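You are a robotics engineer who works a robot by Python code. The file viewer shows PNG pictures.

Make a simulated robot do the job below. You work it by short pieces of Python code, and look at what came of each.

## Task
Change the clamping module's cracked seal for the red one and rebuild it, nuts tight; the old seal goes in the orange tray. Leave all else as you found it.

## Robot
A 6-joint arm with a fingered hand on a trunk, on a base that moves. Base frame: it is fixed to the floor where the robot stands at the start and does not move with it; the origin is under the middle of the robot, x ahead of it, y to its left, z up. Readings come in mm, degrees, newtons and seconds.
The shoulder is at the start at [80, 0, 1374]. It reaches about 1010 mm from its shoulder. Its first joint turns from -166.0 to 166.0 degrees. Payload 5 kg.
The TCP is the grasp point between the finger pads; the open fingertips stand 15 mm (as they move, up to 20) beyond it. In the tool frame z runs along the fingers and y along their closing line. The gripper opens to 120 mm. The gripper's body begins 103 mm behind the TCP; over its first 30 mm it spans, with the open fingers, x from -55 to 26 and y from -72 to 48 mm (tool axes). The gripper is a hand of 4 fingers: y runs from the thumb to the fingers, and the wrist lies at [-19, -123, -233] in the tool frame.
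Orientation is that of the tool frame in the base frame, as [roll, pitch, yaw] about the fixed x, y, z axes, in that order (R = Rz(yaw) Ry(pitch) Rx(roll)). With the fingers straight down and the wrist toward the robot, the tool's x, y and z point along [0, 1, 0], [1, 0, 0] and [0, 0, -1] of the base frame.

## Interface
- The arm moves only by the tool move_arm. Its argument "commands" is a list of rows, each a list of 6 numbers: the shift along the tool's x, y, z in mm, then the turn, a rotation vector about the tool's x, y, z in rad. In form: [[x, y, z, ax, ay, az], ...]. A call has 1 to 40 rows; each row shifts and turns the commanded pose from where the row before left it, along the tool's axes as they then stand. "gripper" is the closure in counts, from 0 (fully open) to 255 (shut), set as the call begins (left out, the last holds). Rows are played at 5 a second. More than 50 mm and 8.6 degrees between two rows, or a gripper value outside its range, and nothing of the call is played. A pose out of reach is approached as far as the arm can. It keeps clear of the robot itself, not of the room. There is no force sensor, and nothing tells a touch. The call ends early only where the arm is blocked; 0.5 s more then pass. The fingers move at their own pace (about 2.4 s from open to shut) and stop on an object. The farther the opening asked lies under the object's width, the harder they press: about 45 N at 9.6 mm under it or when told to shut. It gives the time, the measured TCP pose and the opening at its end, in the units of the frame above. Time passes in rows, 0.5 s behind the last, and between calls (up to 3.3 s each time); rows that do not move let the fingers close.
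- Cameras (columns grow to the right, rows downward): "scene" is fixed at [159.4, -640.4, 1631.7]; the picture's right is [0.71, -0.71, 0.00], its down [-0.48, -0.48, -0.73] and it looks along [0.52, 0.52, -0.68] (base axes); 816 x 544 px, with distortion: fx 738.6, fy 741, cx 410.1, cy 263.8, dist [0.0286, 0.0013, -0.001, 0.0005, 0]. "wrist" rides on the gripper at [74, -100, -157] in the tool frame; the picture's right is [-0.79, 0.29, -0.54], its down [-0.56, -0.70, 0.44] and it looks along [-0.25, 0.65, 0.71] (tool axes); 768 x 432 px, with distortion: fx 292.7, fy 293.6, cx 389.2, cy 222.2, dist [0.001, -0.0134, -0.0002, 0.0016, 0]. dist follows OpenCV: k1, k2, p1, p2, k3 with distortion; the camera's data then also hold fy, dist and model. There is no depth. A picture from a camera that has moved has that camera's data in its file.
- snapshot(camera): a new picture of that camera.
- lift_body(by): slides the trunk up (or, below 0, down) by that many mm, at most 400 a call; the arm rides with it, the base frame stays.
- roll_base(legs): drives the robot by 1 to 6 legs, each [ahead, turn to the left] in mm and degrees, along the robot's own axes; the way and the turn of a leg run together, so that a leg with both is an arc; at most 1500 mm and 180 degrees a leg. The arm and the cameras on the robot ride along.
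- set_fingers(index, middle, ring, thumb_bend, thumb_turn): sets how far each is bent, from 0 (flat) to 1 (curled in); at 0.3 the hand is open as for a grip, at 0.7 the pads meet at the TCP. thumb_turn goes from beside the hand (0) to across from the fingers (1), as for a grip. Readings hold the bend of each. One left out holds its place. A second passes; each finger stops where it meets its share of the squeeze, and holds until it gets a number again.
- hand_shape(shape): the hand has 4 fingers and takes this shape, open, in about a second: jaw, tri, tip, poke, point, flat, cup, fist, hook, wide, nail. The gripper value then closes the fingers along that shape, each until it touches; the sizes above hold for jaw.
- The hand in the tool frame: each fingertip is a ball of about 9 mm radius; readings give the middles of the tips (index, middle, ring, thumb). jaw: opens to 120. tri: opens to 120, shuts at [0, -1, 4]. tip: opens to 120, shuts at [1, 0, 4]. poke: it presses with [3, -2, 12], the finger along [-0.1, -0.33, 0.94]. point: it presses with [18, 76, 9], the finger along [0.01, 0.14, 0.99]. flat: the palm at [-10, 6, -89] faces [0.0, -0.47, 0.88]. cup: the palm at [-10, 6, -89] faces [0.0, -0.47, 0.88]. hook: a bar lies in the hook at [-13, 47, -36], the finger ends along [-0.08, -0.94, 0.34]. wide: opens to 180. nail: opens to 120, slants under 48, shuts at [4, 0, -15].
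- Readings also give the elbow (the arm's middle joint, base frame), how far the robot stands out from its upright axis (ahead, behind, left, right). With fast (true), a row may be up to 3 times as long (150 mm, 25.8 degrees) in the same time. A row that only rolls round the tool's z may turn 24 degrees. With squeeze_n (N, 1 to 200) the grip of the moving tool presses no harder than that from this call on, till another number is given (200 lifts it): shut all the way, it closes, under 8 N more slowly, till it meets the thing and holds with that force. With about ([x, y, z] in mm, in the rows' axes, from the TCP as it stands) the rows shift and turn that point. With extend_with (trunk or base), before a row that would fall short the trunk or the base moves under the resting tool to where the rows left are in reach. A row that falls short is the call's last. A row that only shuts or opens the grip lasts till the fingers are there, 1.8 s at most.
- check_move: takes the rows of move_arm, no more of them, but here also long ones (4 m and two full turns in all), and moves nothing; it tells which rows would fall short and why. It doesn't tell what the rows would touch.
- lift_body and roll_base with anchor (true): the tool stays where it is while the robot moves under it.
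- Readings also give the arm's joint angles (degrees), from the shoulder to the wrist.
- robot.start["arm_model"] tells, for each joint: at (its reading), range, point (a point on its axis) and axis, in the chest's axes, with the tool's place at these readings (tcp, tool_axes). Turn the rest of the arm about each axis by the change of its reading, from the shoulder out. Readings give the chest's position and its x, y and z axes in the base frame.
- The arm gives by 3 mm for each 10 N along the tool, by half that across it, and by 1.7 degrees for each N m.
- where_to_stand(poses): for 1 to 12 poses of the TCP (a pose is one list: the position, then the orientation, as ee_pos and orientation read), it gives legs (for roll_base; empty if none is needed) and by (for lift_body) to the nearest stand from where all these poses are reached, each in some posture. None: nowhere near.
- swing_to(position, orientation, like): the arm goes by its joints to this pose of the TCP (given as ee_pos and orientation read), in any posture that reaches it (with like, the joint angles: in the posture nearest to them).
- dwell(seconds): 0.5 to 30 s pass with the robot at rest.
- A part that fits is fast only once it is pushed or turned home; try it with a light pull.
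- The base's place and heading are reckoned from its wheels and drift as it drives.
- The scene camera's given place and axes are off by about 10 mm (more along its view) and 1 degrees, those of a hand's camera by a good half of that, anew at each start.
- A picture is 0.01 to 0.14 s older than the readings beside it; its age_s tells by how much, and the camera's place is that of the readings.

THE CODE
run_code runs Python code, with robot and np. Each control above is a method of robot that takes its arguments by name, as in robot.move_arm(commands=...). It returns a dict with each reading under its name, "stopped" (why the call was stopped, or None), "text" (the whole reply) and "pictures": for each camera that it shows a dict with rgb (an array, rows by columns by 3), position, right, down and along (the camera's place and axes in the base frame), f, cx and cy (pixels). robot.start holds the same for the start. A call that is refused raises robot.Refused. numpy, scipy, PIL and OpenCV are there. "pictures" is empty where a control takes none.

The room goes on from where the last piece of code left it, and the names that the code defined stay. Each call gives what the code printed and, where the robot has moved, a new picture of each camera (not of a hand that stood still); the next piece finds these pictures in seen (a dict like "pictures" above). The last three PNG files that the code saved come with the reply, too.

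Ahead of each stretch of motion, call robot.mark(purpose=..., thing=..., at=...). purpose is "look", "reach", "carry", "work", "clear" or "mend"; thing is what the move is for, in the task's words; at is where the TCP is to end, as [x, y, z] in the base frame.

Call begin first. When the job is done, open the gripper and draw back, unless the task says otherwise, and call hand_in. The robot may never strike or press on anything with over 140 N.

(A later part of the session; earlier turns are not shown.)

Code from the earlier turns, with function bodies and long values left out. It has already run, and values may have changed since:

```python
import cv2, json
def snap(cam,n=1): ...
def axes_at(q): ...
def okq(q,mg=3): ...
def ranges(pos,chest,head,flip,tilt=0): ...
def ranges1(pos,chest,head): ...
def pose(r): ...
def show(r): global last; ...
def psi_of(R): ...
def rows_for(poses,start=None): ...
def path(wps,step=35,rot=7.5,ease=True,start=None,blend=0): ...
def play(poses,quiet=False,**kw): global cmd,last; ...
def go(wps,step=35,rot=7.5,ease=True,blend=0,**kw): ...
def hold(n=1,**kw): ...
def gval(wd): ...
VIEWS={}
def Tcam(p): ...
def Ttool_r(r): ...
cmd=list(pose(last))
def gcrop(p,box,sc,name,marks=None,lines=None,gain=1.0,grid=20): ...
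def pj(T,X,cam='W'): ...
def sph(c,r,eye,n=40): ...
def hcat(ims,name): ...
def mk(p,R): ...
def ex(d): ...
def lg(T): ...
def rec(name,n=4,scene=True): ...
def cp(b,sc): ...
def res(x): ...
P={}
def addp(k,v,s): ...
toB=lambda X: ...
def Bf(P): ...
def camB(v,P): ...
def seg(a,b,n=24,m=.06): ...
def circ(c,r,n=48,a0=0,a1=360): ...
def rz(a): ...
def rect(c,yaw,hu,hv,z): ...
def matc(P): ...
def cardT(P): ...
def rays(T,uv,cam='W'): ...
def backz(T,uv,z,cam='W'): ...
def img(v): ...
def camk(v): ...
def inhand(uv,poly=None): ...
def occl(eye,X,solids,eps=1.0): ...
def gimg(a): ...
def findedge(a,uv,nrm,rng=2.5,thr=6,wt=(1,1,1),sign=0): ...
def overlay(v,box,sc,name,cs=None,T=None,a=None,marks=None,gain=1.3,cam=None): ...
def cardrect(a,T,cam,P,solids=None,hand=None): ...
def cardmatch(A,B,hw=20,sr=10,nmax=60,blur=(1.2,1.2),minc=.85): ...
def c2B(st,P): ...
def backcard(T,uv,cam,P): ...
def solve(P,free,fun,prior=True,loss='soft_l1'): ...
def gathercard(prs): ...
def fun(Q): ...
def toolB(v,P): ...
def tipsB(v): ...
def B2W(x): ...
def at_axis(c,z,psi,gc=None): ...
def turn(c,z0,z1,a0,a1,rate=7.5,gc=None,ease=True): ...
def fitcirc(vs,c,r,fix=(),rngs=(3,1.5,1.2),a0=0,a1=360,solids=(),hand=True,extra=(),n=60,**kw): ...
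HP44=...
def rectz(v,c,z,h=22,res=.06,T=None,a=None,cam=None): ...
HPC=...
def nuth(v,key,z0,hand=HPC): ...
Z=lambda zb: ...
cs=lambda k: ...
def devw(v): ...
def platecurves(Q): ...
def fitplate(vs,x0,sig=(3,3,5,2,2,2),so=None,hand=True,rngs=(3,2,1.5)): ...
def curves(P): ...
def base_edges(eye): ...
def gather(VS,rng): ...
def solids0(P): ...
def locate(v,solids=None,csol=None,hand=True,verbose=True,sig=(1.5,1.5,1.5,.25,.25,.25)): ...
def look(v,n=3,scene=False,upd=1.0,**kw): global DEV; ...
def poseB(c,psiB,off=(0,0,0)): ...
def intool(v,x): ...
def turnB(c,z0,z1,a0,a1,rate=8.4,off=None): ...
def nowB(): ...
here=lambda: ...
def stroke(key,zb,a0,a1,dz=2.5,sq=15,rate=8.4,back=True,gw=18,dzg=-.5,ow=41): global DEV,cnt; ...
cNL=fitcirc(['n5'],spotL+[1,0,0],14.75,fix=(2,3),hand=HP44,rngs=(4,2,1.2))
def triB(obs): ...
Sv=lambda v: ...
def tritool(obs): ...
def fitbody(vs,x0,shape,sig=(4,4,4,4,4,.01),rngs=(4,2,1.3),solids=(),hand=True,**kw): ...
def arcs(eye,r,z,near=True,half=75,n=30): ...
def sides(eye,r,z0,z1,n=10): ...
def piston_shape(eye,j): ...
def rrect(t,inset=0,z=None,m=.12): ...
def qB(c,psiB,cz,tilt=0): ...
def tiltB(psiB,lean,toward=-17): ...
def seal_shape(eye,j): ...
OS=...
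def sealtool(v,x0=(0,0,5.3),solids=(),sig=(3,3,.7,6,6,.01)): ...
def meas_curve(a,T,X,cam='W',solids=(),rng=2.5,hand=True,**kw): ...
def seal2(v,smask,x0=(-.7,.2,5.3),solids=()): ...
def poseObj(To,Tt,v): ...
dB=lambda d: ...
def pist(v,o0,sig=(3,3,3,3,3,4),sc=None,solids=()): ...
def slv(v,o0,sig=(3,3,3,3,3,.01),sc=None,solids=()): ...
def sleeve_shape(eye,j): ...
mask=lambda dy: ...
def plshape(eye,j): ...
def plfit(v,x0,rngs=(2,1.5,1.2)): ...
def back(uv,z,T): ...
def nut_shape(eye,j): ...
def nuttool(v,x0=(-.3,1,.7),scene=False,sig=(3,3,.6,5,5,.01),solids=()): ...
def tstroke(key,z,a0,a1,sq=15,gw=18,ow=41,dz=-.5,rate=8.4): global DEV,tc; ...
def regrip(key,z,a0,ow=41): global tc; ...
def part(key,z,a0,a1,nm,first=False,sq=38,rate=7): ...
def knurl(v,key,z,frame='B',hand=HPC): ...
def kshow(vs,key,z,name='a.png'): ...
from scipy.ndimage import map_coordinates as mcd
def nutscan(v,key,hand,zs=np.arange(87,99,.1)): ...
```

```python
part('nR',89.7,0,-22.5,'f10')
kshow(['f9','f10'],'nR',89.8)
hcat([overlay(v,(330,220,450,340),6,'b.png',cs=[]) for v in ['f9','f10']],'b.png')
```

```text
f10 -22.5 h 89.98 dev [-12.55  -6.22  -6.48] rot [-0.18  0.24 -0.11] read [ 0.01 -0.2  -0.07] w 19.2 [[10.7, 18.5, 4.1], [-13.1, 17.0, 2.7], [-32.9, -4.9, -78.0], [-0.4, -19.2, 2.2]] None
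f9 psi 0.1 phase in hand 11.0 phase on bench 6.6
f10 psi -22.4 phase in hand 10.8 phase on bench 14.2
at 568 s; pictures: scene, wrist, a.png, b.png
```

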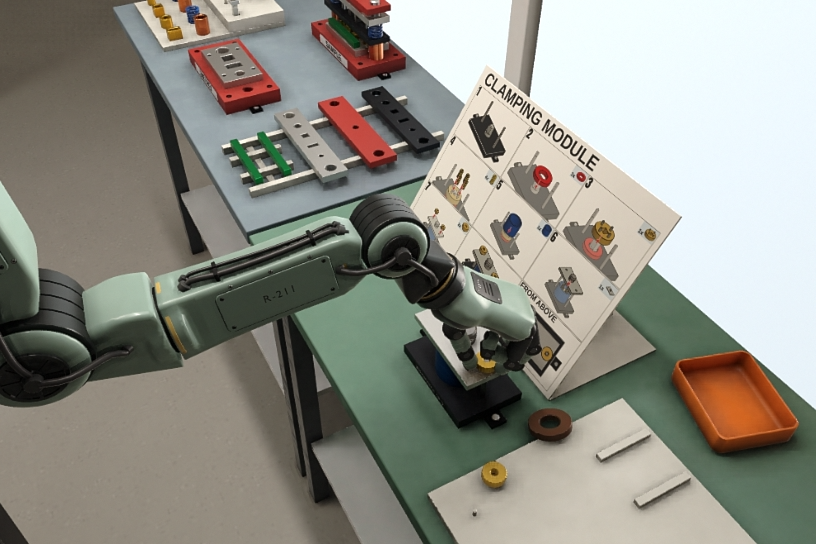

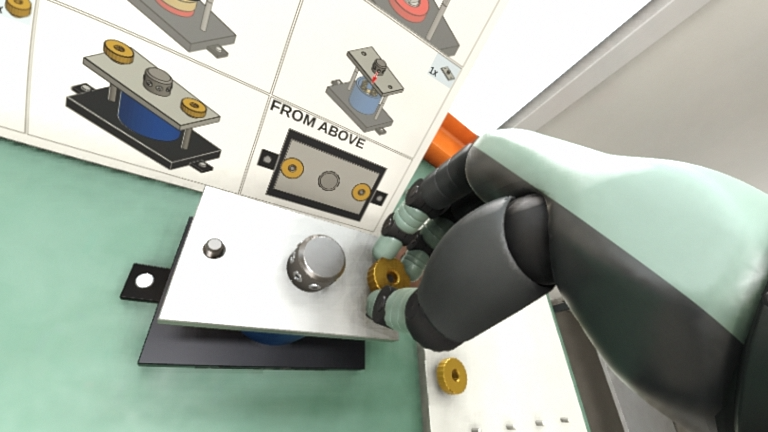

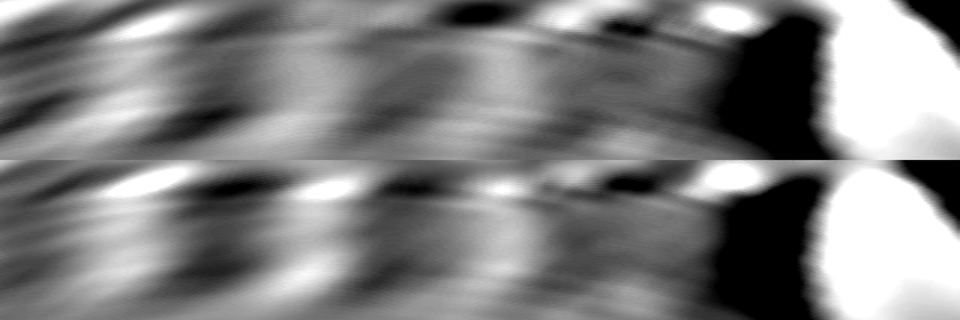

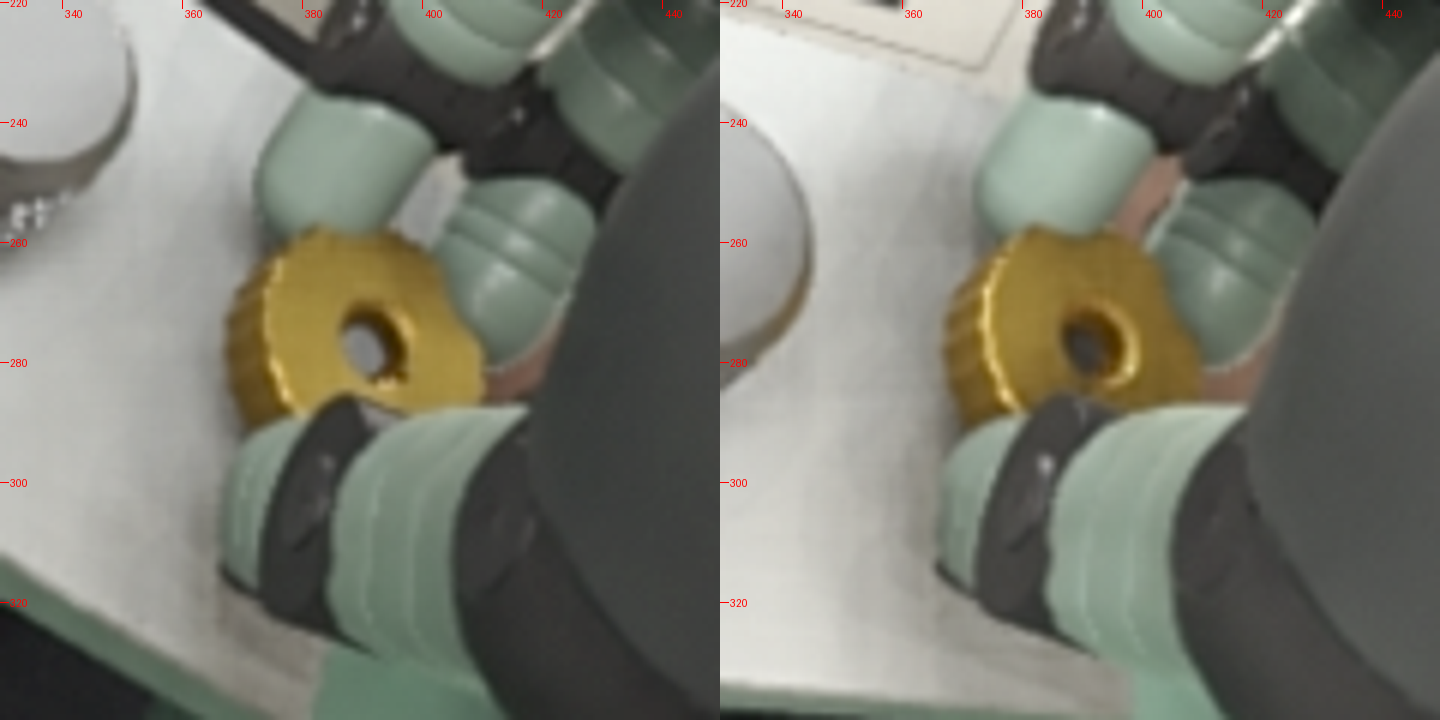

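```python
VIEWS['f10']['S']=snap('scene',4)
def plfit2(v,hand=HPC,so=None,x0=(0,-.3,74.9,0,0,0)):
    o=fitbody([v,Sv(v)],list(x0),lambda e,j:[c for k,c in enumerate(plshape(e,j)) if (k in(0,1,2,3,4) if j==0 else k in(0,1,3,4,5))],sig=(3,3,3,2,2,2),rngs=(2,1.5,1.2),solids=so or [('c',(0,0),17,76,98),('c',P['nR'],17,76,92)],hand=hand);print(v,o,fitbody.info);return o
for v in ['y4','f6','f10']: plfit2(v)
overlay('f10',(120,170,460,400),4,'b.png',cs=fitbody.cs(0))
i1=gcrop(VIEWS['f10']['S']['rgb'],(400,290,530,400),6,'a.png',gain=1.3)
i2=gcrop(VIEWS['y0']['S']['rgb'],(400,290,530,400),6,'a.png',gain=1.3)
hcat([i1,i2],'a.png')
```

```text
y4 [-0.39 -0.07 74.7  -0.05 -0.32 -0.09] ([30, 26, 5, 29, 21, 24, 23, 26, 25], 0.07, array([0.25, 0.33, 0.48, 0.08, 0.17, 0.05]))
f6 [ 0.61 -0.5  74.95  0.24 -0.53  0.15] ([21, 30, 15, 22, 23, 30, 12, 8, 30, 21], 0.16, array([0.04, 0.02, 0.1 , 0.11, 0.16, 0.05]))
f10 [ 0.63 -0.66 76.25  2.27  0.3   0.09] ([23, 30, 15, 24, 22, 30, 14, 8, 29, 27], 0.13, array([0.04, 0.03, 0.11, 0.11, 0.13, 0.05]))
at 568 s; pictures: b.png, a.png
```

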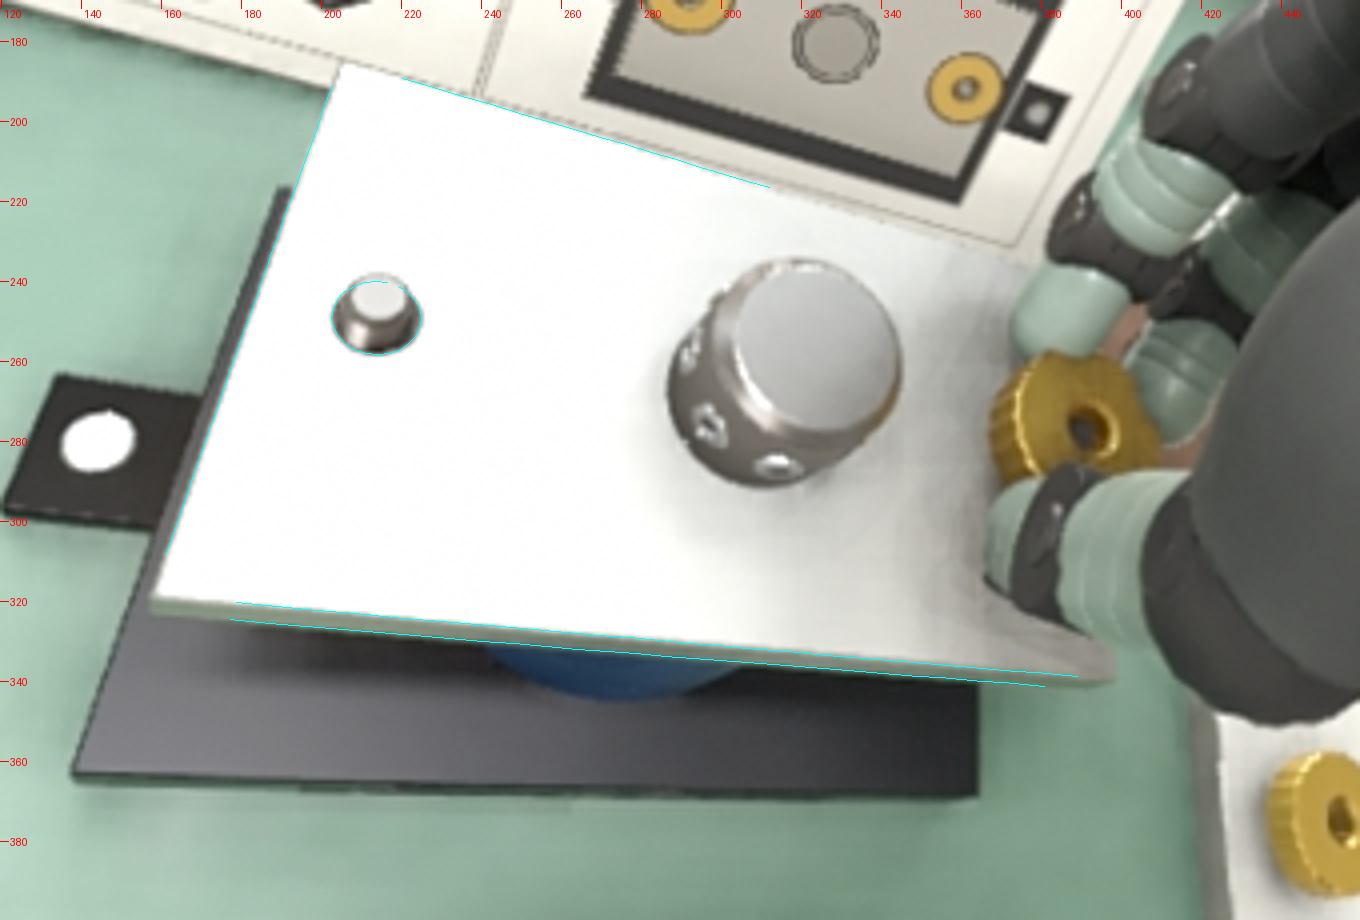

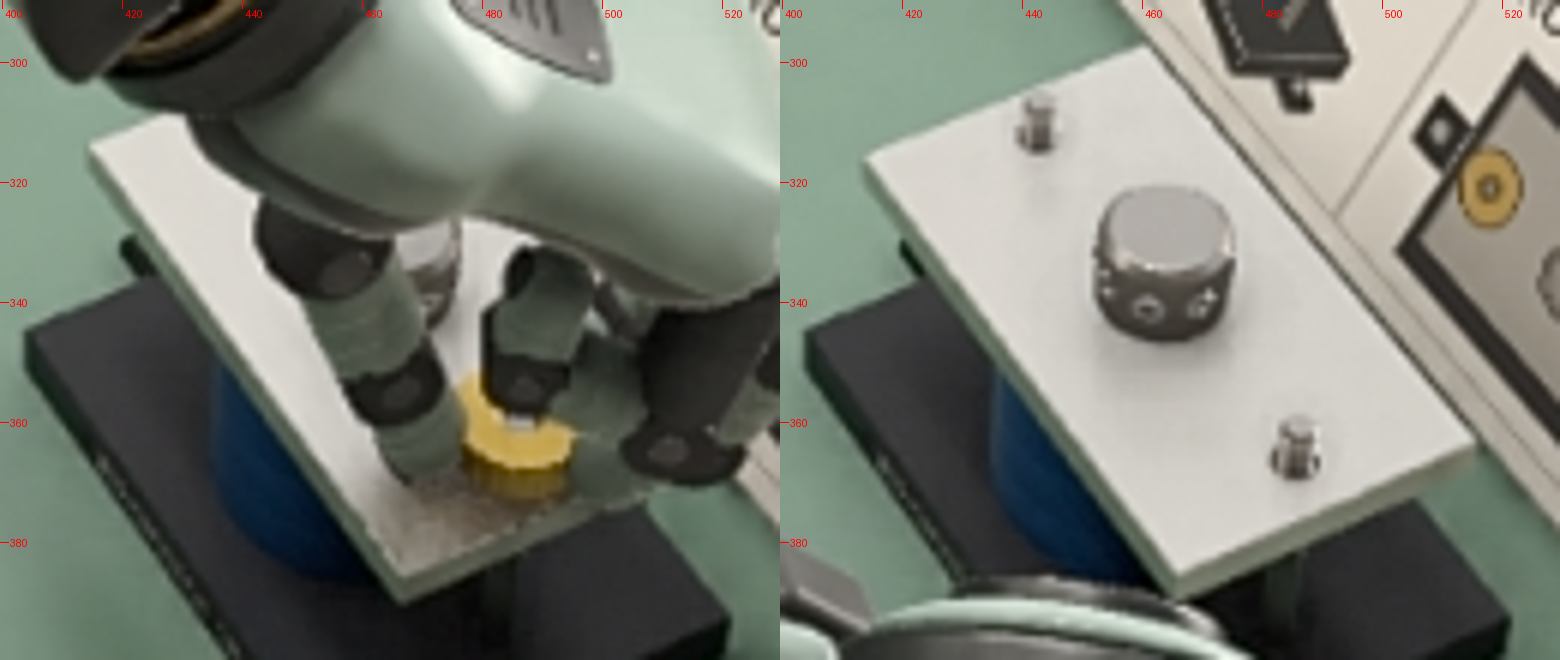

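```python
robot.mark(purpose='mend',thing='right nut',at=list(B2W([*P['nR'][:2],90])))
part('nR',90.2,-22.5,46,'f11',rate=8)
VIEWS['f11']['S']=snap('scene',4)
o=plfit2('f11',x0=(.6,-.5,75.3,.7,0,0))
overlay('f11',(230,120,460,380),4,'b.png',cs=fitbody.cs(0))
```

```text
f11 46 h 89.76 dev [-12.63  -7.22  -6.57] rot [-0.38 -0.09 -0.17] read [-0.08 -0.33  0.23] w 19.7 [[10.6, 19.0, 4.5], [-12.2, 17.2, 3.4], [-32.9, -4.9, -78.0], [0.2, -20.4, 3.5]] None
f11 [ 0.66  0.12 74.69  1.08 -0.38 -0.51] ([30, 26, 10, 29, 20, 20, 21, 22, 29], 0.09, array([0.23, 0.29, 0.39, 0.09, 0.15, 0.06]))
at 570 s; pictures: scene, wrist, b.png
```

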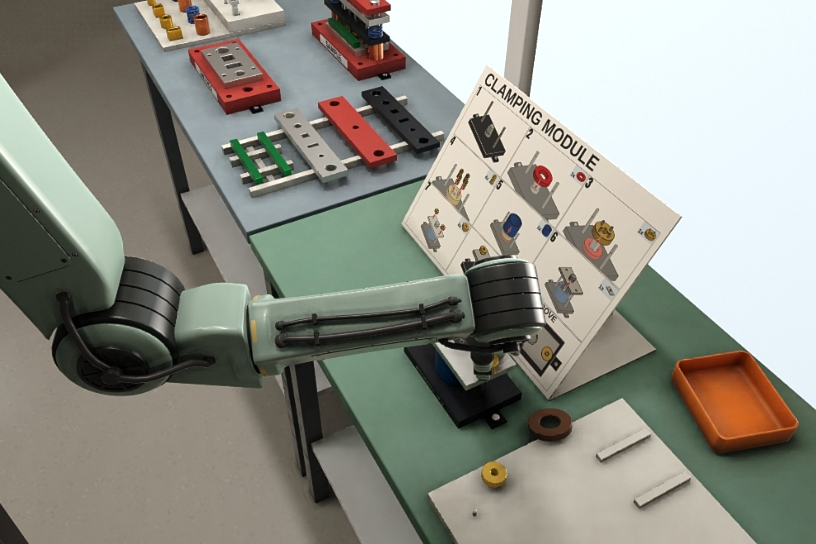

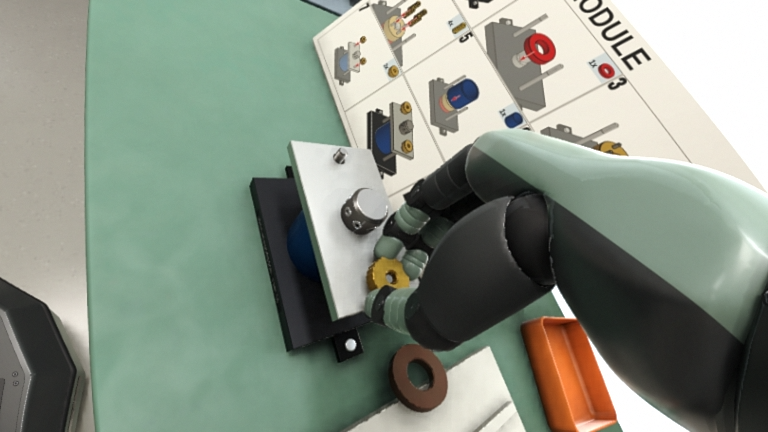

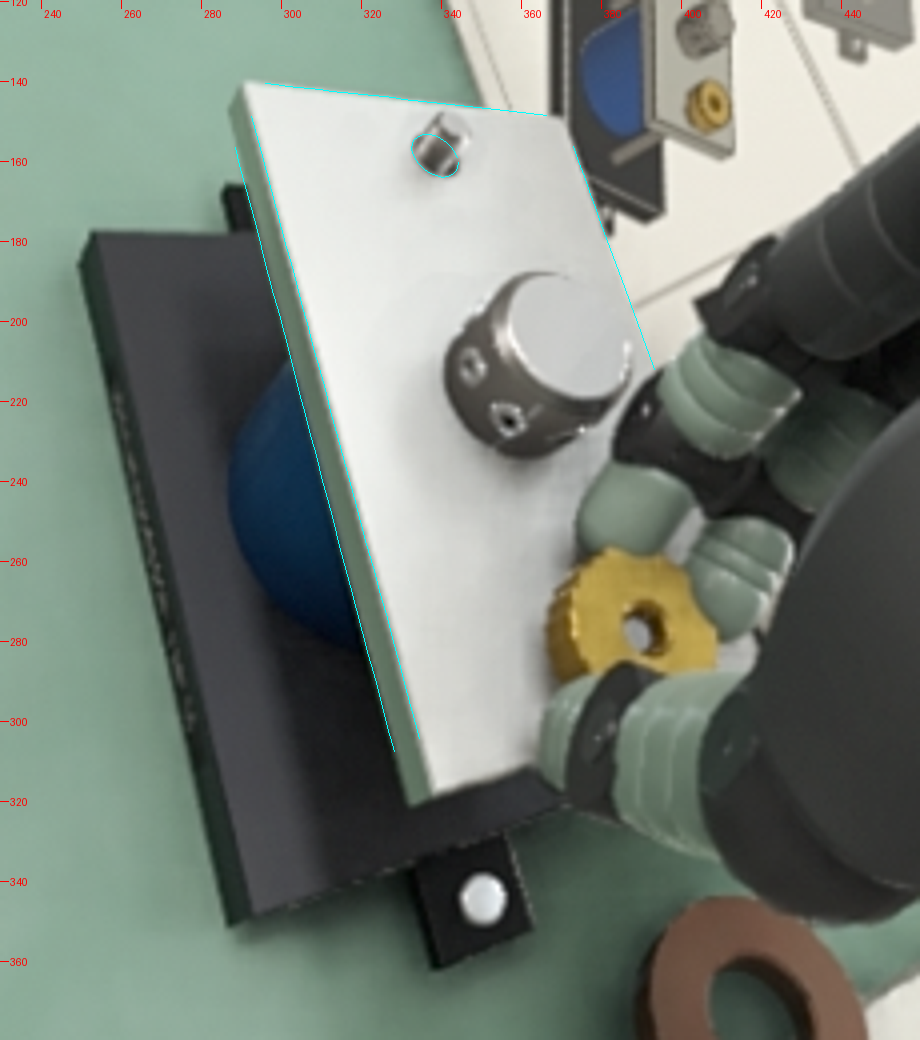

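```python
robot.mark(purpose='clear',thing='right nut',at=list(B2W([*P['nR'][:2],118])))
hold(1,gripper=gval(42),quiet=True)
p_,a_=nowB();GC=np.array([.6,1.2,0])
go([poseB([p_[0],p_[1],116],a_)],step=18,quiet=True)
cn=np.array([-54.3,-162.6,25.96])
robot.mark(purpose='reach',thing='left nut',at=list(B2W(cn)))
go([poseB([-35,-120,112],18),poseB([cn[0],cn[1],75],0,GC),poseB([cn[0],cn[1],48],0,GC)],step=32,blend=20)
SOL=[('b',(0,0),40,70,66,77),('c',(0,0),38,15,70),('c',cNL,17,10,27),('c',(0,53.6),6,15,88),('c',(0,-53.6),17,15,92),('c',OS[:2],30,0,28),('c',(0,0),17,76,98)]
look('z0',n=3,scene=True,hand=HP44)
c=fitcirc(['z0'],cn,14.75,fix=(2,3),hand=HP44,extra=((4.4,0),));print(c,fitcirc.info,intool('z0',c[:3]))
overlay('z0',(300,220,450,370),6,'a.png',cs=[circ(c[:3],14.75,40),circ(c[:3],4.4,20)])
gcrop(VIEWS['z0']['S']['rgb'],(400,290,530,400),6,'b.png',gain=1.3)
```

```text
t 575.0 pos [ 573.9 -375.7  871.7] psi -16.6 dpos [-12.19  -7.81  -5.38] drot [-0.08  0.07  0.03] w 41.8 tips [[10.9, 31.0, 5.2], [-12.2, 30.1, 4.4], [-33.9, -8.9, -65.9], [0.3, -31.2, 4.0]] q [19.1, -1.6, 0.0, 93.2, 21.7, -61.1, -38.1] chest [142.3, -38.8, 1542.2]
z0 dev [-11.77  -7.08  -4.31] [-0.04  0.03 -0.03] vs reading [ 0.82  0.19 -1.07] sd [0.08 0.08 0.1 ] n 16 88 med 0.1 TCP_B [ -55.32 -163.47   50.18]
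[ -54.66 -162.55   25.96   14.75] (64, 0.26, array([0.06, 0.06, 0.  , 0.  ])) [ 0.91  0.64 24.22]
at 575 s; pictures: scene, wrist, a.png, b.png
```

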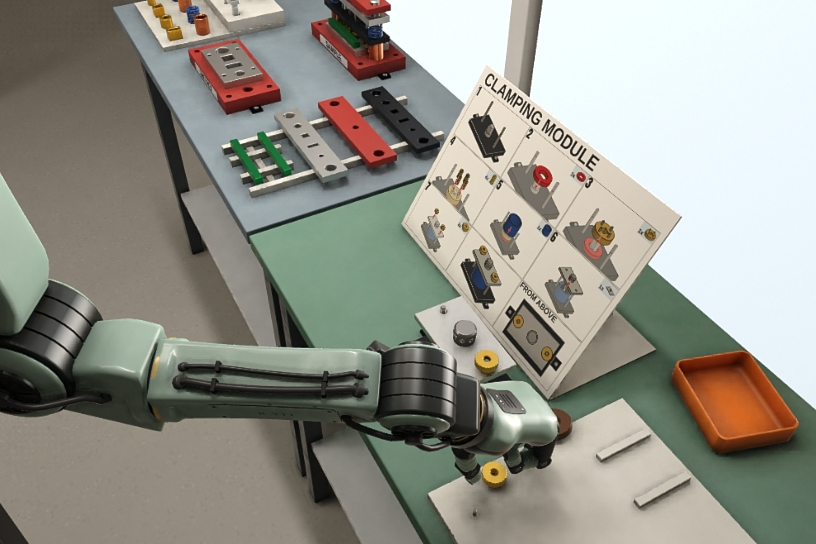

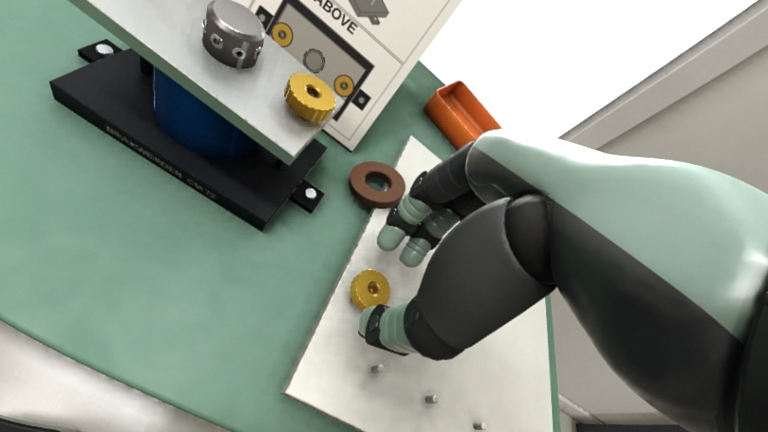

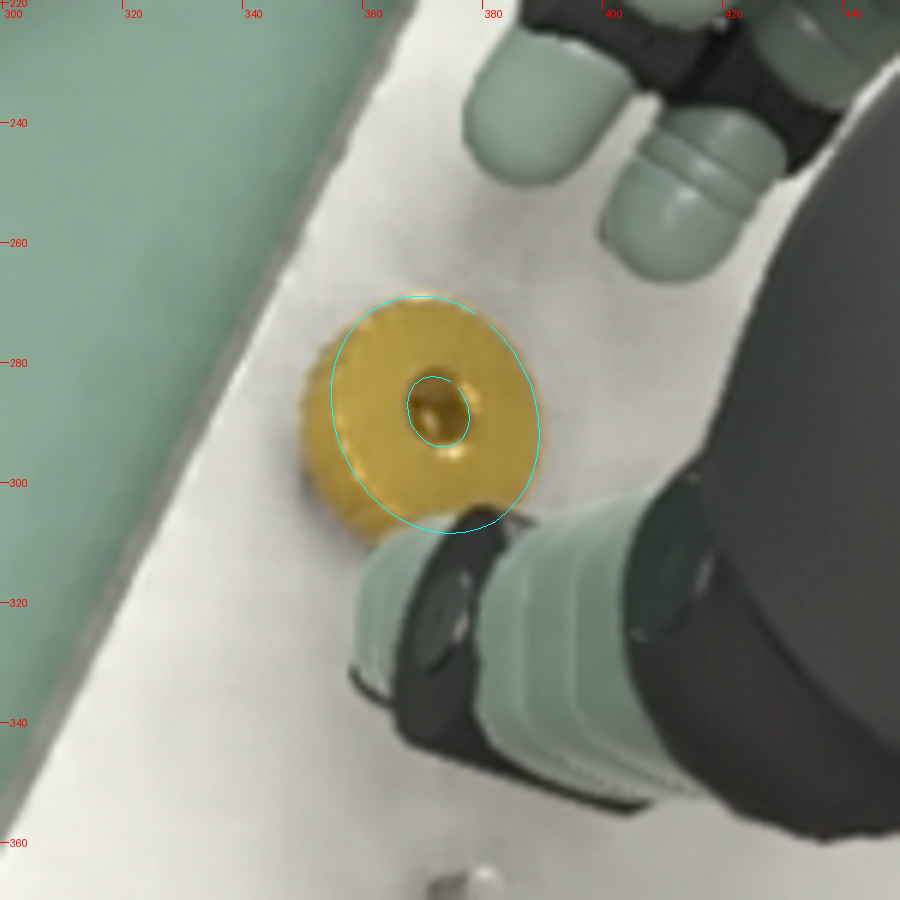

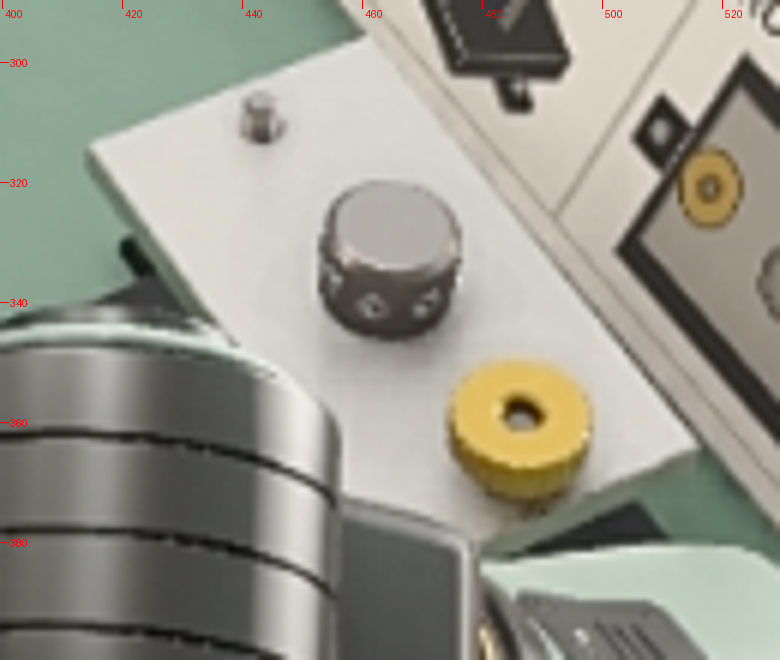

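```python
def shift(a,b,box):
    f=lambda x:cv2.GaussianBlur(x.astype(np.float32).mean(2)+1.5*(x[...,0].astype(np.float32)-x[...,2]),(0,0),.8)[box[1]:box[3],box[0]:box[2]]
    w=np.eye(2,3,dtype=np.float32);cc,w=cv2.findTransformECC(f(a),f(b),w,cv2.MOTION_TRANSLATION,(3,100,1e-6),None,1);return w[:,2].round(2),round(cc,3)
A0=VIEWS['v0']['S']['rgb'];A1=VIEWS['z0']['S']['rgb']
for nm,bx in [('nutR',(472,346,501,372)),('knob',(450,317,479,348)),('plateL corner',(410,305,430,328)),('plateR corner',(500,350,520,372)),('card',(510,305,535,335))]: print(nm,shift(A0,A1,bx))
print(pj(Sv('z0')[1],np.array([[0,-53.6,90.],[0,-53.6,91],[1,-53.6,90],[0,-52.6,90]]),'S'))
cn=c[:3].copy()
go([poseB([cn[0],cn[1],25.9],0,GC)],step=14,quiet=True)
look('z1',n=2,hand=HP44)
e=intool('z1',cn);print(e)
d=e-[.5,1.2,0.1]
if np.abs(d).max()>1.1 and np.abs(d).max()<3: play([poseB([cn[0],cn[1],26.05],0,GC)],quiet=True)
if np.abs(d).max()<3:
    hold(1,gripper=255,squeeze_n=15,quiet=True);hold(1)
    look('z2',n=2,hand=HPC)
    o,Tt=nuttool('z2',(.3,.8,.3))
    overlay('z2',(330,220,450,340),7,'a.png',cs=fitbody.cs(0))
```

```text
nutR (array([-0.03,  0.3 ], dtype=float32), 0.992)
knob (array([ 0.64, -0.09], dtype=float32), 0.966)
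plateL corner (array([ 0.31, -1.5 ], dtype=float32), 0.967)
plateR corner (array([0.39, 0.81], dtype=float32), 0.993)
card (array([-0.,  0.], dtype=float32), 1.0)
[[486.32 358.54]
 [486.38 358.03]
 [486.99 358.25]
 [485.89 358.  ]]
z1 dev [-12.75  -7.06  -4.36] [-0.01 -0.07 -0.1 ] vs reading [ 0.13  0.37 -1.63] sd [0.07 0.07 0.09] n 8 77 med 0.06 TCP_B [ -56.8  -163.41   25.84]
[ 0.86  2.14 -0.12]
t 578.1 pos [ 572.9 -374.4  846.4] psi -16.6 dpos [-12.74  -6.99  -6.4 ] drot [-0.17  0.09  0.03] w 22.6 tips [[12.5, 20.9, 3.8], [-11.4, 20.4, 3.6], [-32.9, -7.4, -76.5], [0.1, -19.9, 3.5]] q [19.2, -1.4, 0.0, 88.8, 22.6, -57.2, -40.1] chest [142.2, -39.0, 1542.2]
z2 dev [-12.51  -7.03  -4.78] [-0.03 -0.05 -0.08] vs reading [ 0.02  0.23 -1.62] sd [0.07 0.07 0.09] n 5 83 med 0.1 TCP_B [ -56.58 -163.31   25.43]
z2 [ -53.36 -162.98   25.41   -1.43   -0.17    0.  ] ([13, 15, 16], 0.18, array([0.33, 0.21, 0.48, 0.86, 1.2 , 0.01])) in tool [0.32 3.22 0.02] normal [ 0.02 -0.   -1.  ]
at 578 s; pictures: scene, wrist, a.png
```

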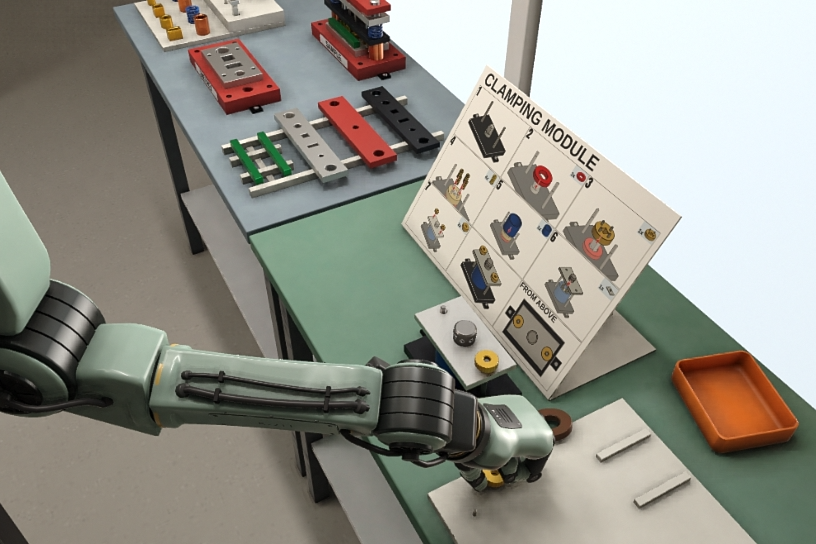

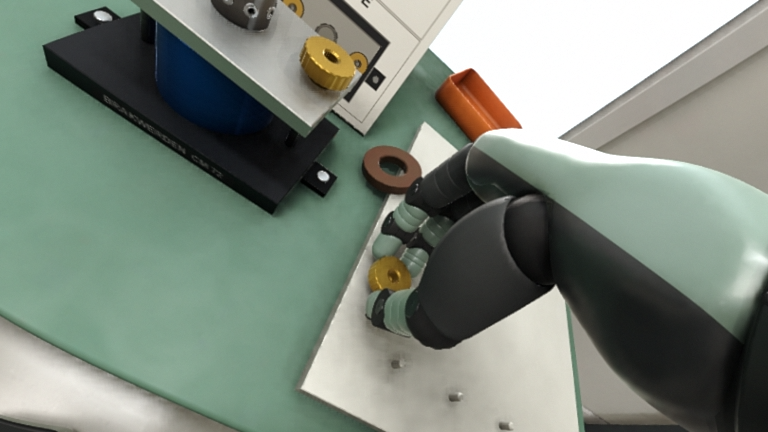

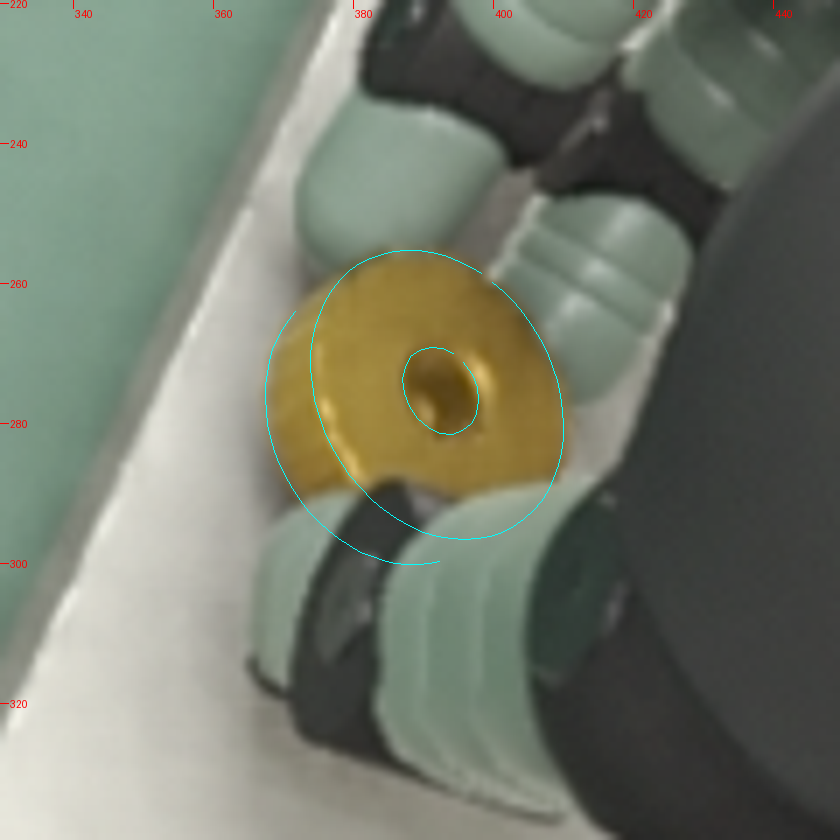

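```python
robot.mark(purpose='carry',thing='left nut',at=list(B2W([*P['nL'][:2],95.4])))
p_,a_=nowB()
go([poseB(p_+[0,0,2],a_),poseB(p_+[0,0,12],a_)],step=5)
look('z3',n=2,hand=HPC)
o,Tt=nuttool('z3',(.3,1.5,-.3))
overlay('z3',(330,220,450,340),7,'a.png',cs=fitbody.cs(0))
```

```text
t 579.1 pos [ 572.6 -373.3  859.2] psi -16.6 dpos [-13.05  -5.88  -5.6 ] drot [-0.2  -0.    0.03] w 22.1 tips [[11.9, 19.8, 4.9], [-11.4, 20.4, 3.6], [-32.9, -5.5, -78.1], [0.1, -19.9, 3.5]] q [19.2, -1.7, 0.0, 91.0, 22.2, -58.9, -39.2] chest [142.1, -39.0, 1542.2]
z3 dev [-12.88  -6.6   -5.52] [-0.12 -0.11 -0.05] vs reading [-0.64  0.37 -0.08] sd [0.07 0.07 0.09] n 9 86 med 0.1 TCP_B [ -57.06 -163.01   36.68]
z3 [ -53.92 -162.35   37.04   -2.84   -1.06    0.  ] ([16, 18, 16], 0.19, array([0.31, 0.2 , 0.46, 0.74, 1.16, 0.01])) in tool [ 0.65  3.15 -0.35] normal [ 0.05 -0.02 -1.  ]
at 579 s; pictures: scene, wrist, a.png
```

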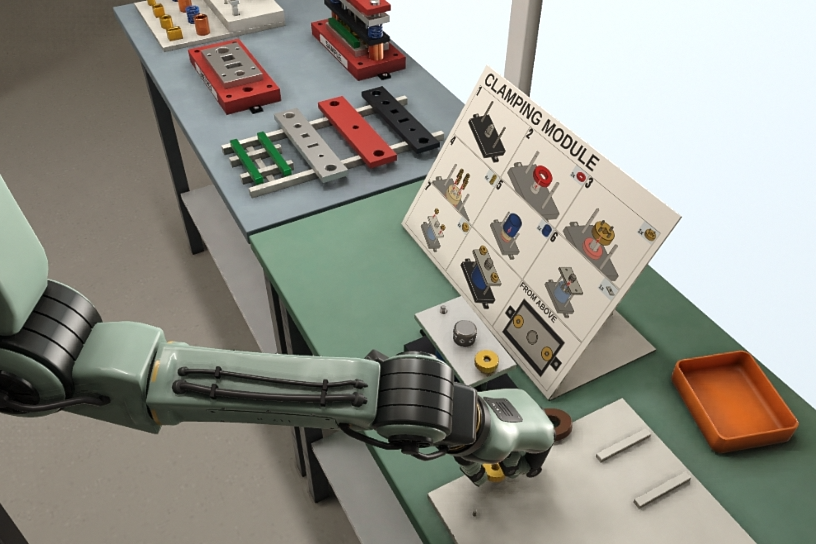

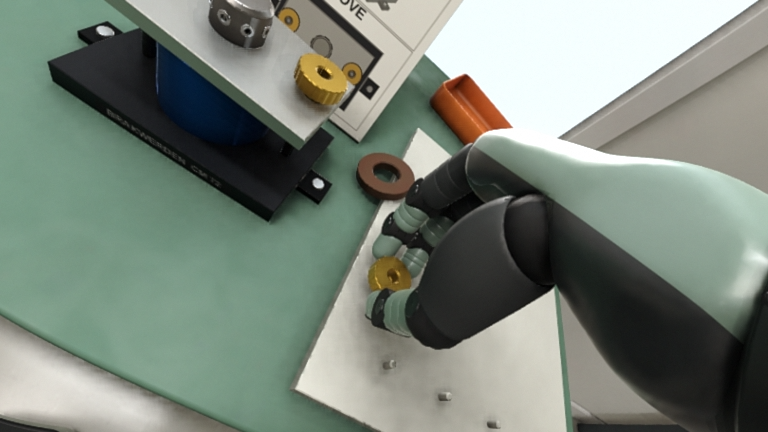

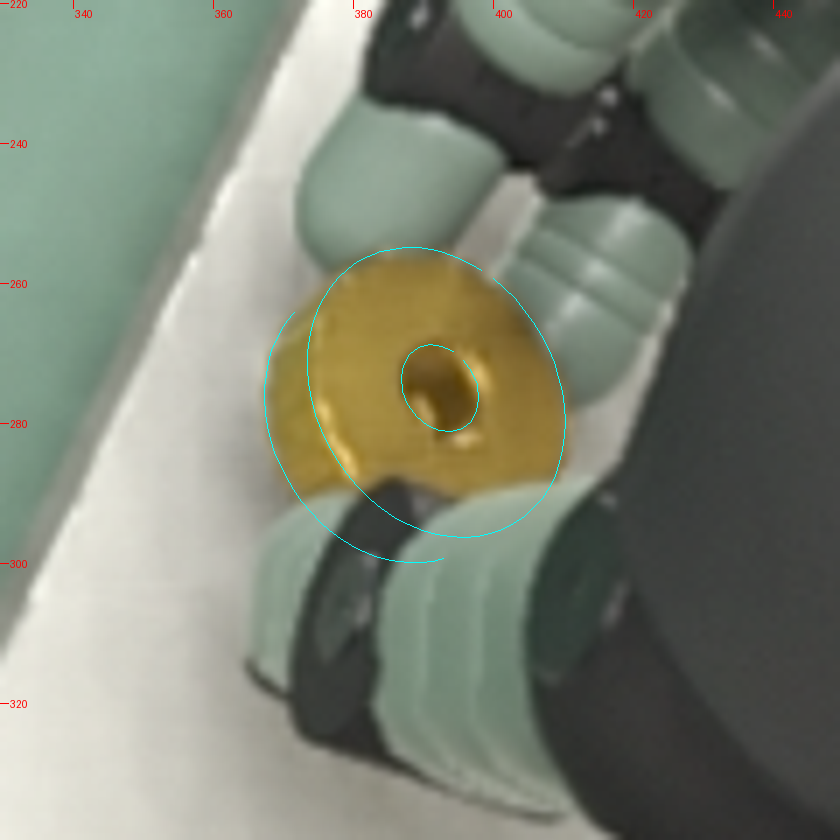

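```python
OFF=np.array([.6,2.8,-.4]);P['nL'][:2];print(P['nL'])
DEV=np.array([-12.0,-6.7,-5.9])
go([poseB([-55,-145,85],6,OFF),poseB([-45,-60,122],28,OFF),poseB([-6,44,122],54,OFF),poseB([.3,53.7,116],57,OFF),poseB([.3,53.7,107],57,OFF)],step=27,blend=14)
SOL=[('b',(0,0),40,70,66,77),('c',(0,0),38,15,70),('c',(0,53.6),17,15,108),('c',(0,-53.6),17,15,92),('c',OS[:2],30,0,28),('c',(0,0),17,76,98)]
look('z4',n=3,scene=True,hand=HPC)
o,Tt=nuttool('z4',OFF)
st=[circ([.3,53.7,86.8],3.3,20),circ([.3,53.7,77],4,20)]
overlay('z4',(310,220,450,360),7,'b.png',cs=fitbody.cs(0)+st)
overlay('z4',(400,260,490,350),10,'c.png',cs=fitbody.cs(0)+st,a=Sv('z4')[0],T=Sv('z4')[1],cam='S')
for v in ['s24b','s25b','s26b','s27b','s28b']:
    T=toolB(v,P);print(T[:3,3],psi_of(T[:3,:3]));nuttool(v,(.5,1.5,0))
```

```text
[ 0.56 53.83 90.21]
t 582.0 pos [ 686.4 -184.9  929. ] psi 40.2 dpos [-13.67  -6.53  -6.  ] drot [-0.14  0.09 -0.17] w 21.5 tips [[10.5, 19.7, 4.7], [-12.5, 18.2, 4.7], [-32.9, -5.5, -78.1], [1.5, -20.4, 3.8]] q [-3.4, 9.0, 0.0, 90.1, 33.7, -84.0, -66.2] chest [141.9, -39.2, 1542.2]
z4 dev [-12.79  -8.5   -6.4 ] [ 0.07 -0.06  0.16] vs reading [-2.07 -0.6   0.4 ] sd [0.11 0.09 0.15] n 68 24 med 0.05 TCP_B [ -0.96  49.08 106.1 ]
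z4 [ -0.45  50.85 107.    -0.18  -1.07   0.  ] ([18, 18, 13], 0.23, array([0.34, 0.18, 0.48, 1.09, 0.58, 0.01])) in tool [ 0.54  1.76 -0.9 ] normal [ 0.02 -0.01 -1.  ]
[-0.04 51.   92.8 ] 56.8132354703767
s24b [ 0.24 53.79 93.41 -1.6  -1.06  0.  ] ([15, 18, 12], 0.16, array([0.34, 0.18, 0.47, 1.34, 0.59, 0.01])) in tool [ 1.29  2.49 -0.6 ] normal [ 0.03  0.02 -1.  ]
[ 0.56 50.79 92.64] 56.888458915433894
s25b [ 0.42 53.85 93.61 -3.28 -0.89  0.  ] ([19, 19, 13], 0.2, array([0.34, 0.19, 0.48, 1.12, 0.54, 0.01])) in tool [ 1.79  2.5  -0.95] normal [ 0.05  0.05 -1.  ]
[ 0.35 51.83 92.37] 56.69674688302343
s26b [ 0.99 54.31 93.12 -2.88 -1.81 -0.  ] ([19, 15, 10], 0.18, array([0.35, 0.2 , 0.48, 1.29, 0.59, 0.01])) in tool [ 0.83  2.43 -0.74] normal [ 0.05  0.03 -1.  ]
[ 0.28 51.42 94.88] 56.94314998877187
s27b [-0.15 53.79 95.26  0.86 -1.95  0.  ] ([21, 17, 12], 0.2, array([0.34, 0.19, 0.47, 1.04, 0.53, 0.01])) in tool [ 1.65  1.75 -0.38] normal [ 0.02 -0.02 -1.  ]
[ 1.15 50.75 97.57] 56.81358827766175
s28b [-0.06 54.26 97.33 -2.23 -1.66  0.  ] ([23, 18, 12], 0.18, array([0.33, 0.18, 0.47, 0.88, 0.48, 0.01])) in tool [2.93 2.28 0.24] normal [ 0.04  0.02 -1.  ]
at 582 s; pictures: scene, wrist, b.png, c.png
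```

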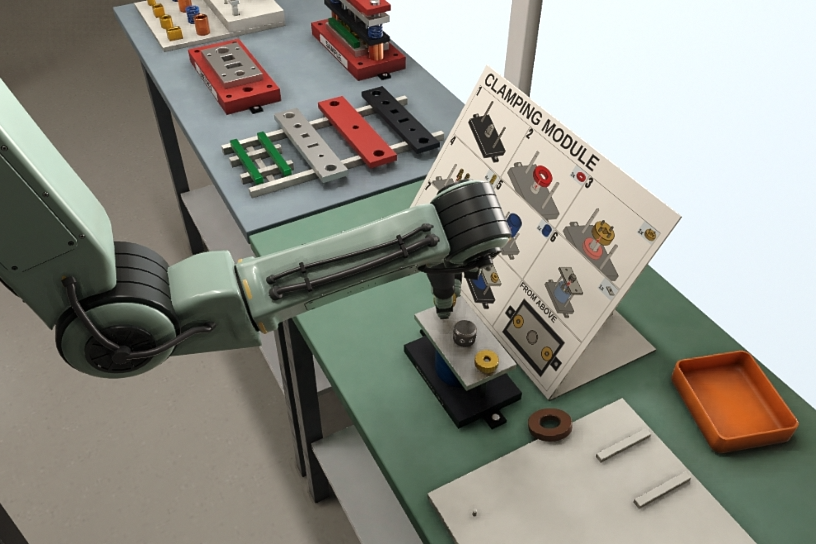

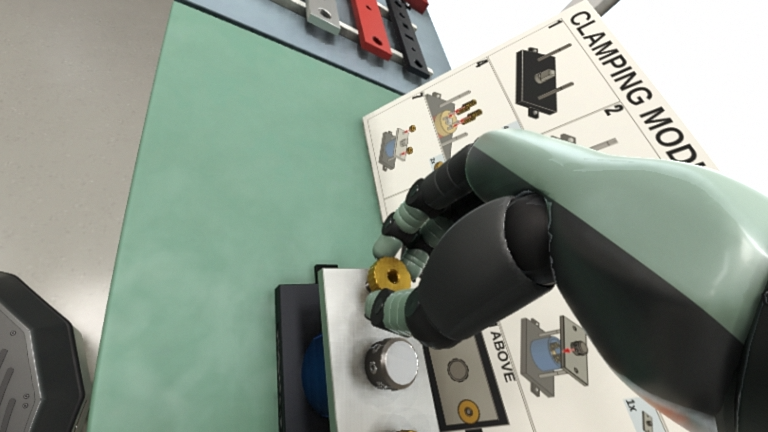

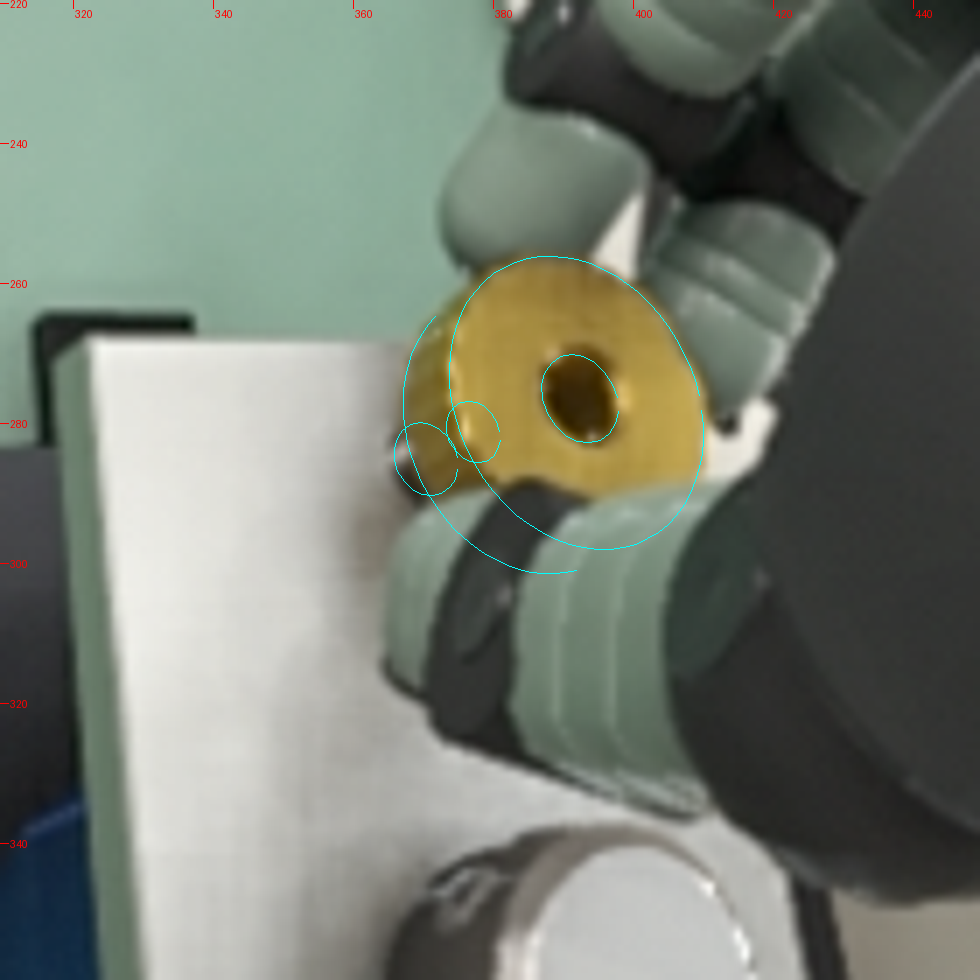

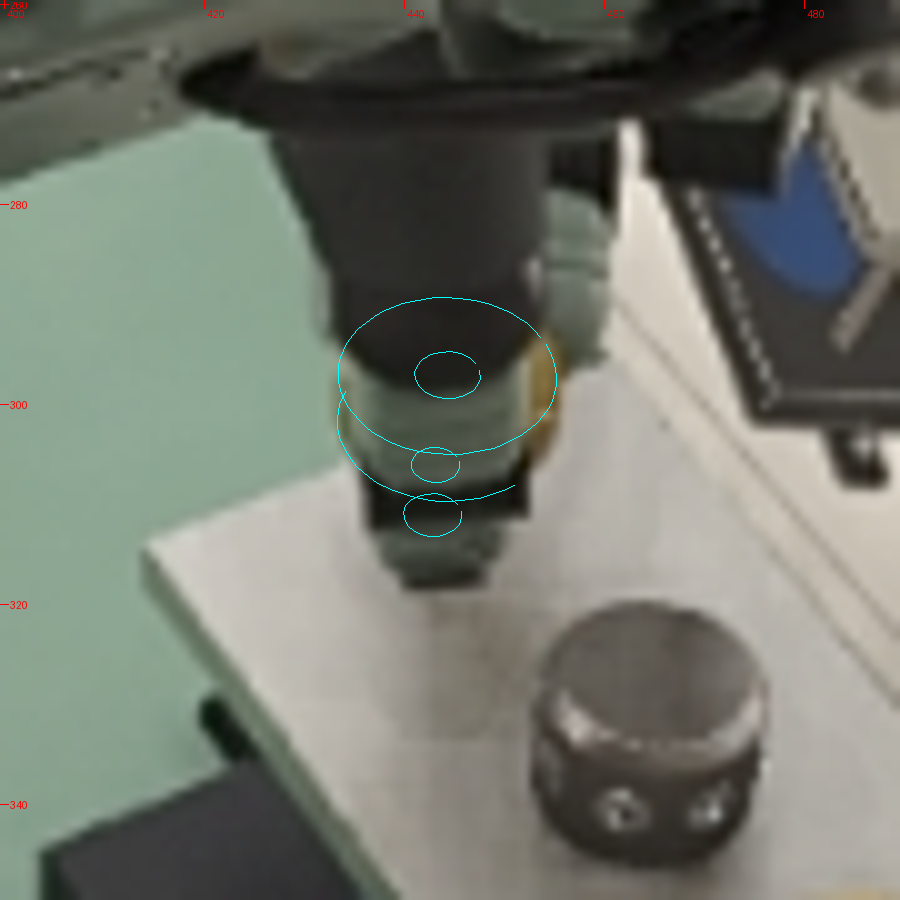

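```python
go([(cmd[0]+dB([.45,2.9,-3]),cmd[1])],step=4,quiet=True)
look('z5',n=3,hand=HPC)
o5,Tt5=nuttool('z5',(.55,1.9,-.6))
overlay('z5',(330,220,450,340),7,'a.png',cs=fitbody.cs(0)+st)
e=np.array([.1,53.85])-o5[:2];print(e)
if np.abs(e).max()<1.5:
    go([(cmd[0]+dB([*e*.8,-1]),cmd[1]),(cmd[0]+dB([*e*.8,99.8-o5[2]]),cmd[1])],step=3,quiet=True)
    look('z6',n=2,hand=HPC,upd=0)
    o6,Tt6=nuttool('z6',(.55,1.9,-.6))
    if o6[2]<101 and abs(Tt6[2,2])>.997:
        go([(cmd[0]+dB([0,0,94.6-o6[2]]),cmd[1])],step=3)
        look('z7',n=2,hand=HPC,upd=0)
        o7,Tt7=nuttool('z7',(.55,1.9,-.6));print(nutscan('z7','nL',HPC))
        overlay('z7',(330,220,450,340),7,'b.png',cs=fitbody.cs(0))
```

```text
z5 dev [-12.88  -7.81  -6.14] [ 0.07 -0.06  0.2 ] vs reading [-0.17 -0.47 -0.16] sd [0.11 0.09 0.15] n 66 23 med 0.05 TCP_B [ -0.79  52.61 103.36]
z5 [ -0.22  54.68 104.29  -1.65  -1.4   -0.  ] ([21, 16, 15], 0.18, array([0.34, 0.18, 0.48, 0.96, 0.54, 0.01])) in tool [ 0.66  2.05 -0.93] normal [ 0.04  0.01 -1.  ]
[ 0.32 -0.83]
z6 dev [-12.87  -7.08  -6.59] [ 0.07 -0.05  0.22] vs reading [-0.59 -1.02  0.97] sd [0.1  0.09 0.16] n 66 23 med 0.06 TCP_B [-0.74 52.65 98.42]
z6 [-0.11 54.66 99.1  -3.86 -0.25 -0.  ] ([19, 16, 13], 0.17, array([0.34, 0.18, 0.48, 1.17, 0.56, 0.01])) in tool [ 0.58  2.02 -0.68] normal [ 0.04  0.05 -1.  ]
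t 584.6 pos [ 688.2 -183.2  916.2] psi 40.2 dpos [-13.17  -6.77  -6.81] drot [-0.07  0.02 -0.17] w 21.4 tips [[10.5, 19.7, 4.7], [-10.7, 19.4, 3.6], [-32.9, -5.5, -78.1], [0.4, -20.3, 2.5]] q [-3.6, 8.8, 0.0, 88.3, 33.8, -82.2, -67.0] chest [142.3, -39.0, 1542.2]
z7 dev [-12.97  -7.99  -6.02] [-0.   -0.07  0.19] vs reading [-1.06 -0.64 -0.8 ] sd [0.1  0.09 0.15] n 67 23 med 0.06 TCP_B [-0.58 51.75 94.49]
z7 [-0.2  53.77 95.47 -1.36 -1.18 -0.  ] ([20, 17, 10], 0.19, array([0.35, 0.2 , 0.48, 1.02, 0.54, 0.01])) in tool [ 0.8   1.9  -0.98] normal [ 0.03  0.01 -1.  ]
95.05084314058156
at 585 s; pictures: scene, wrist, a.png, b.png
```

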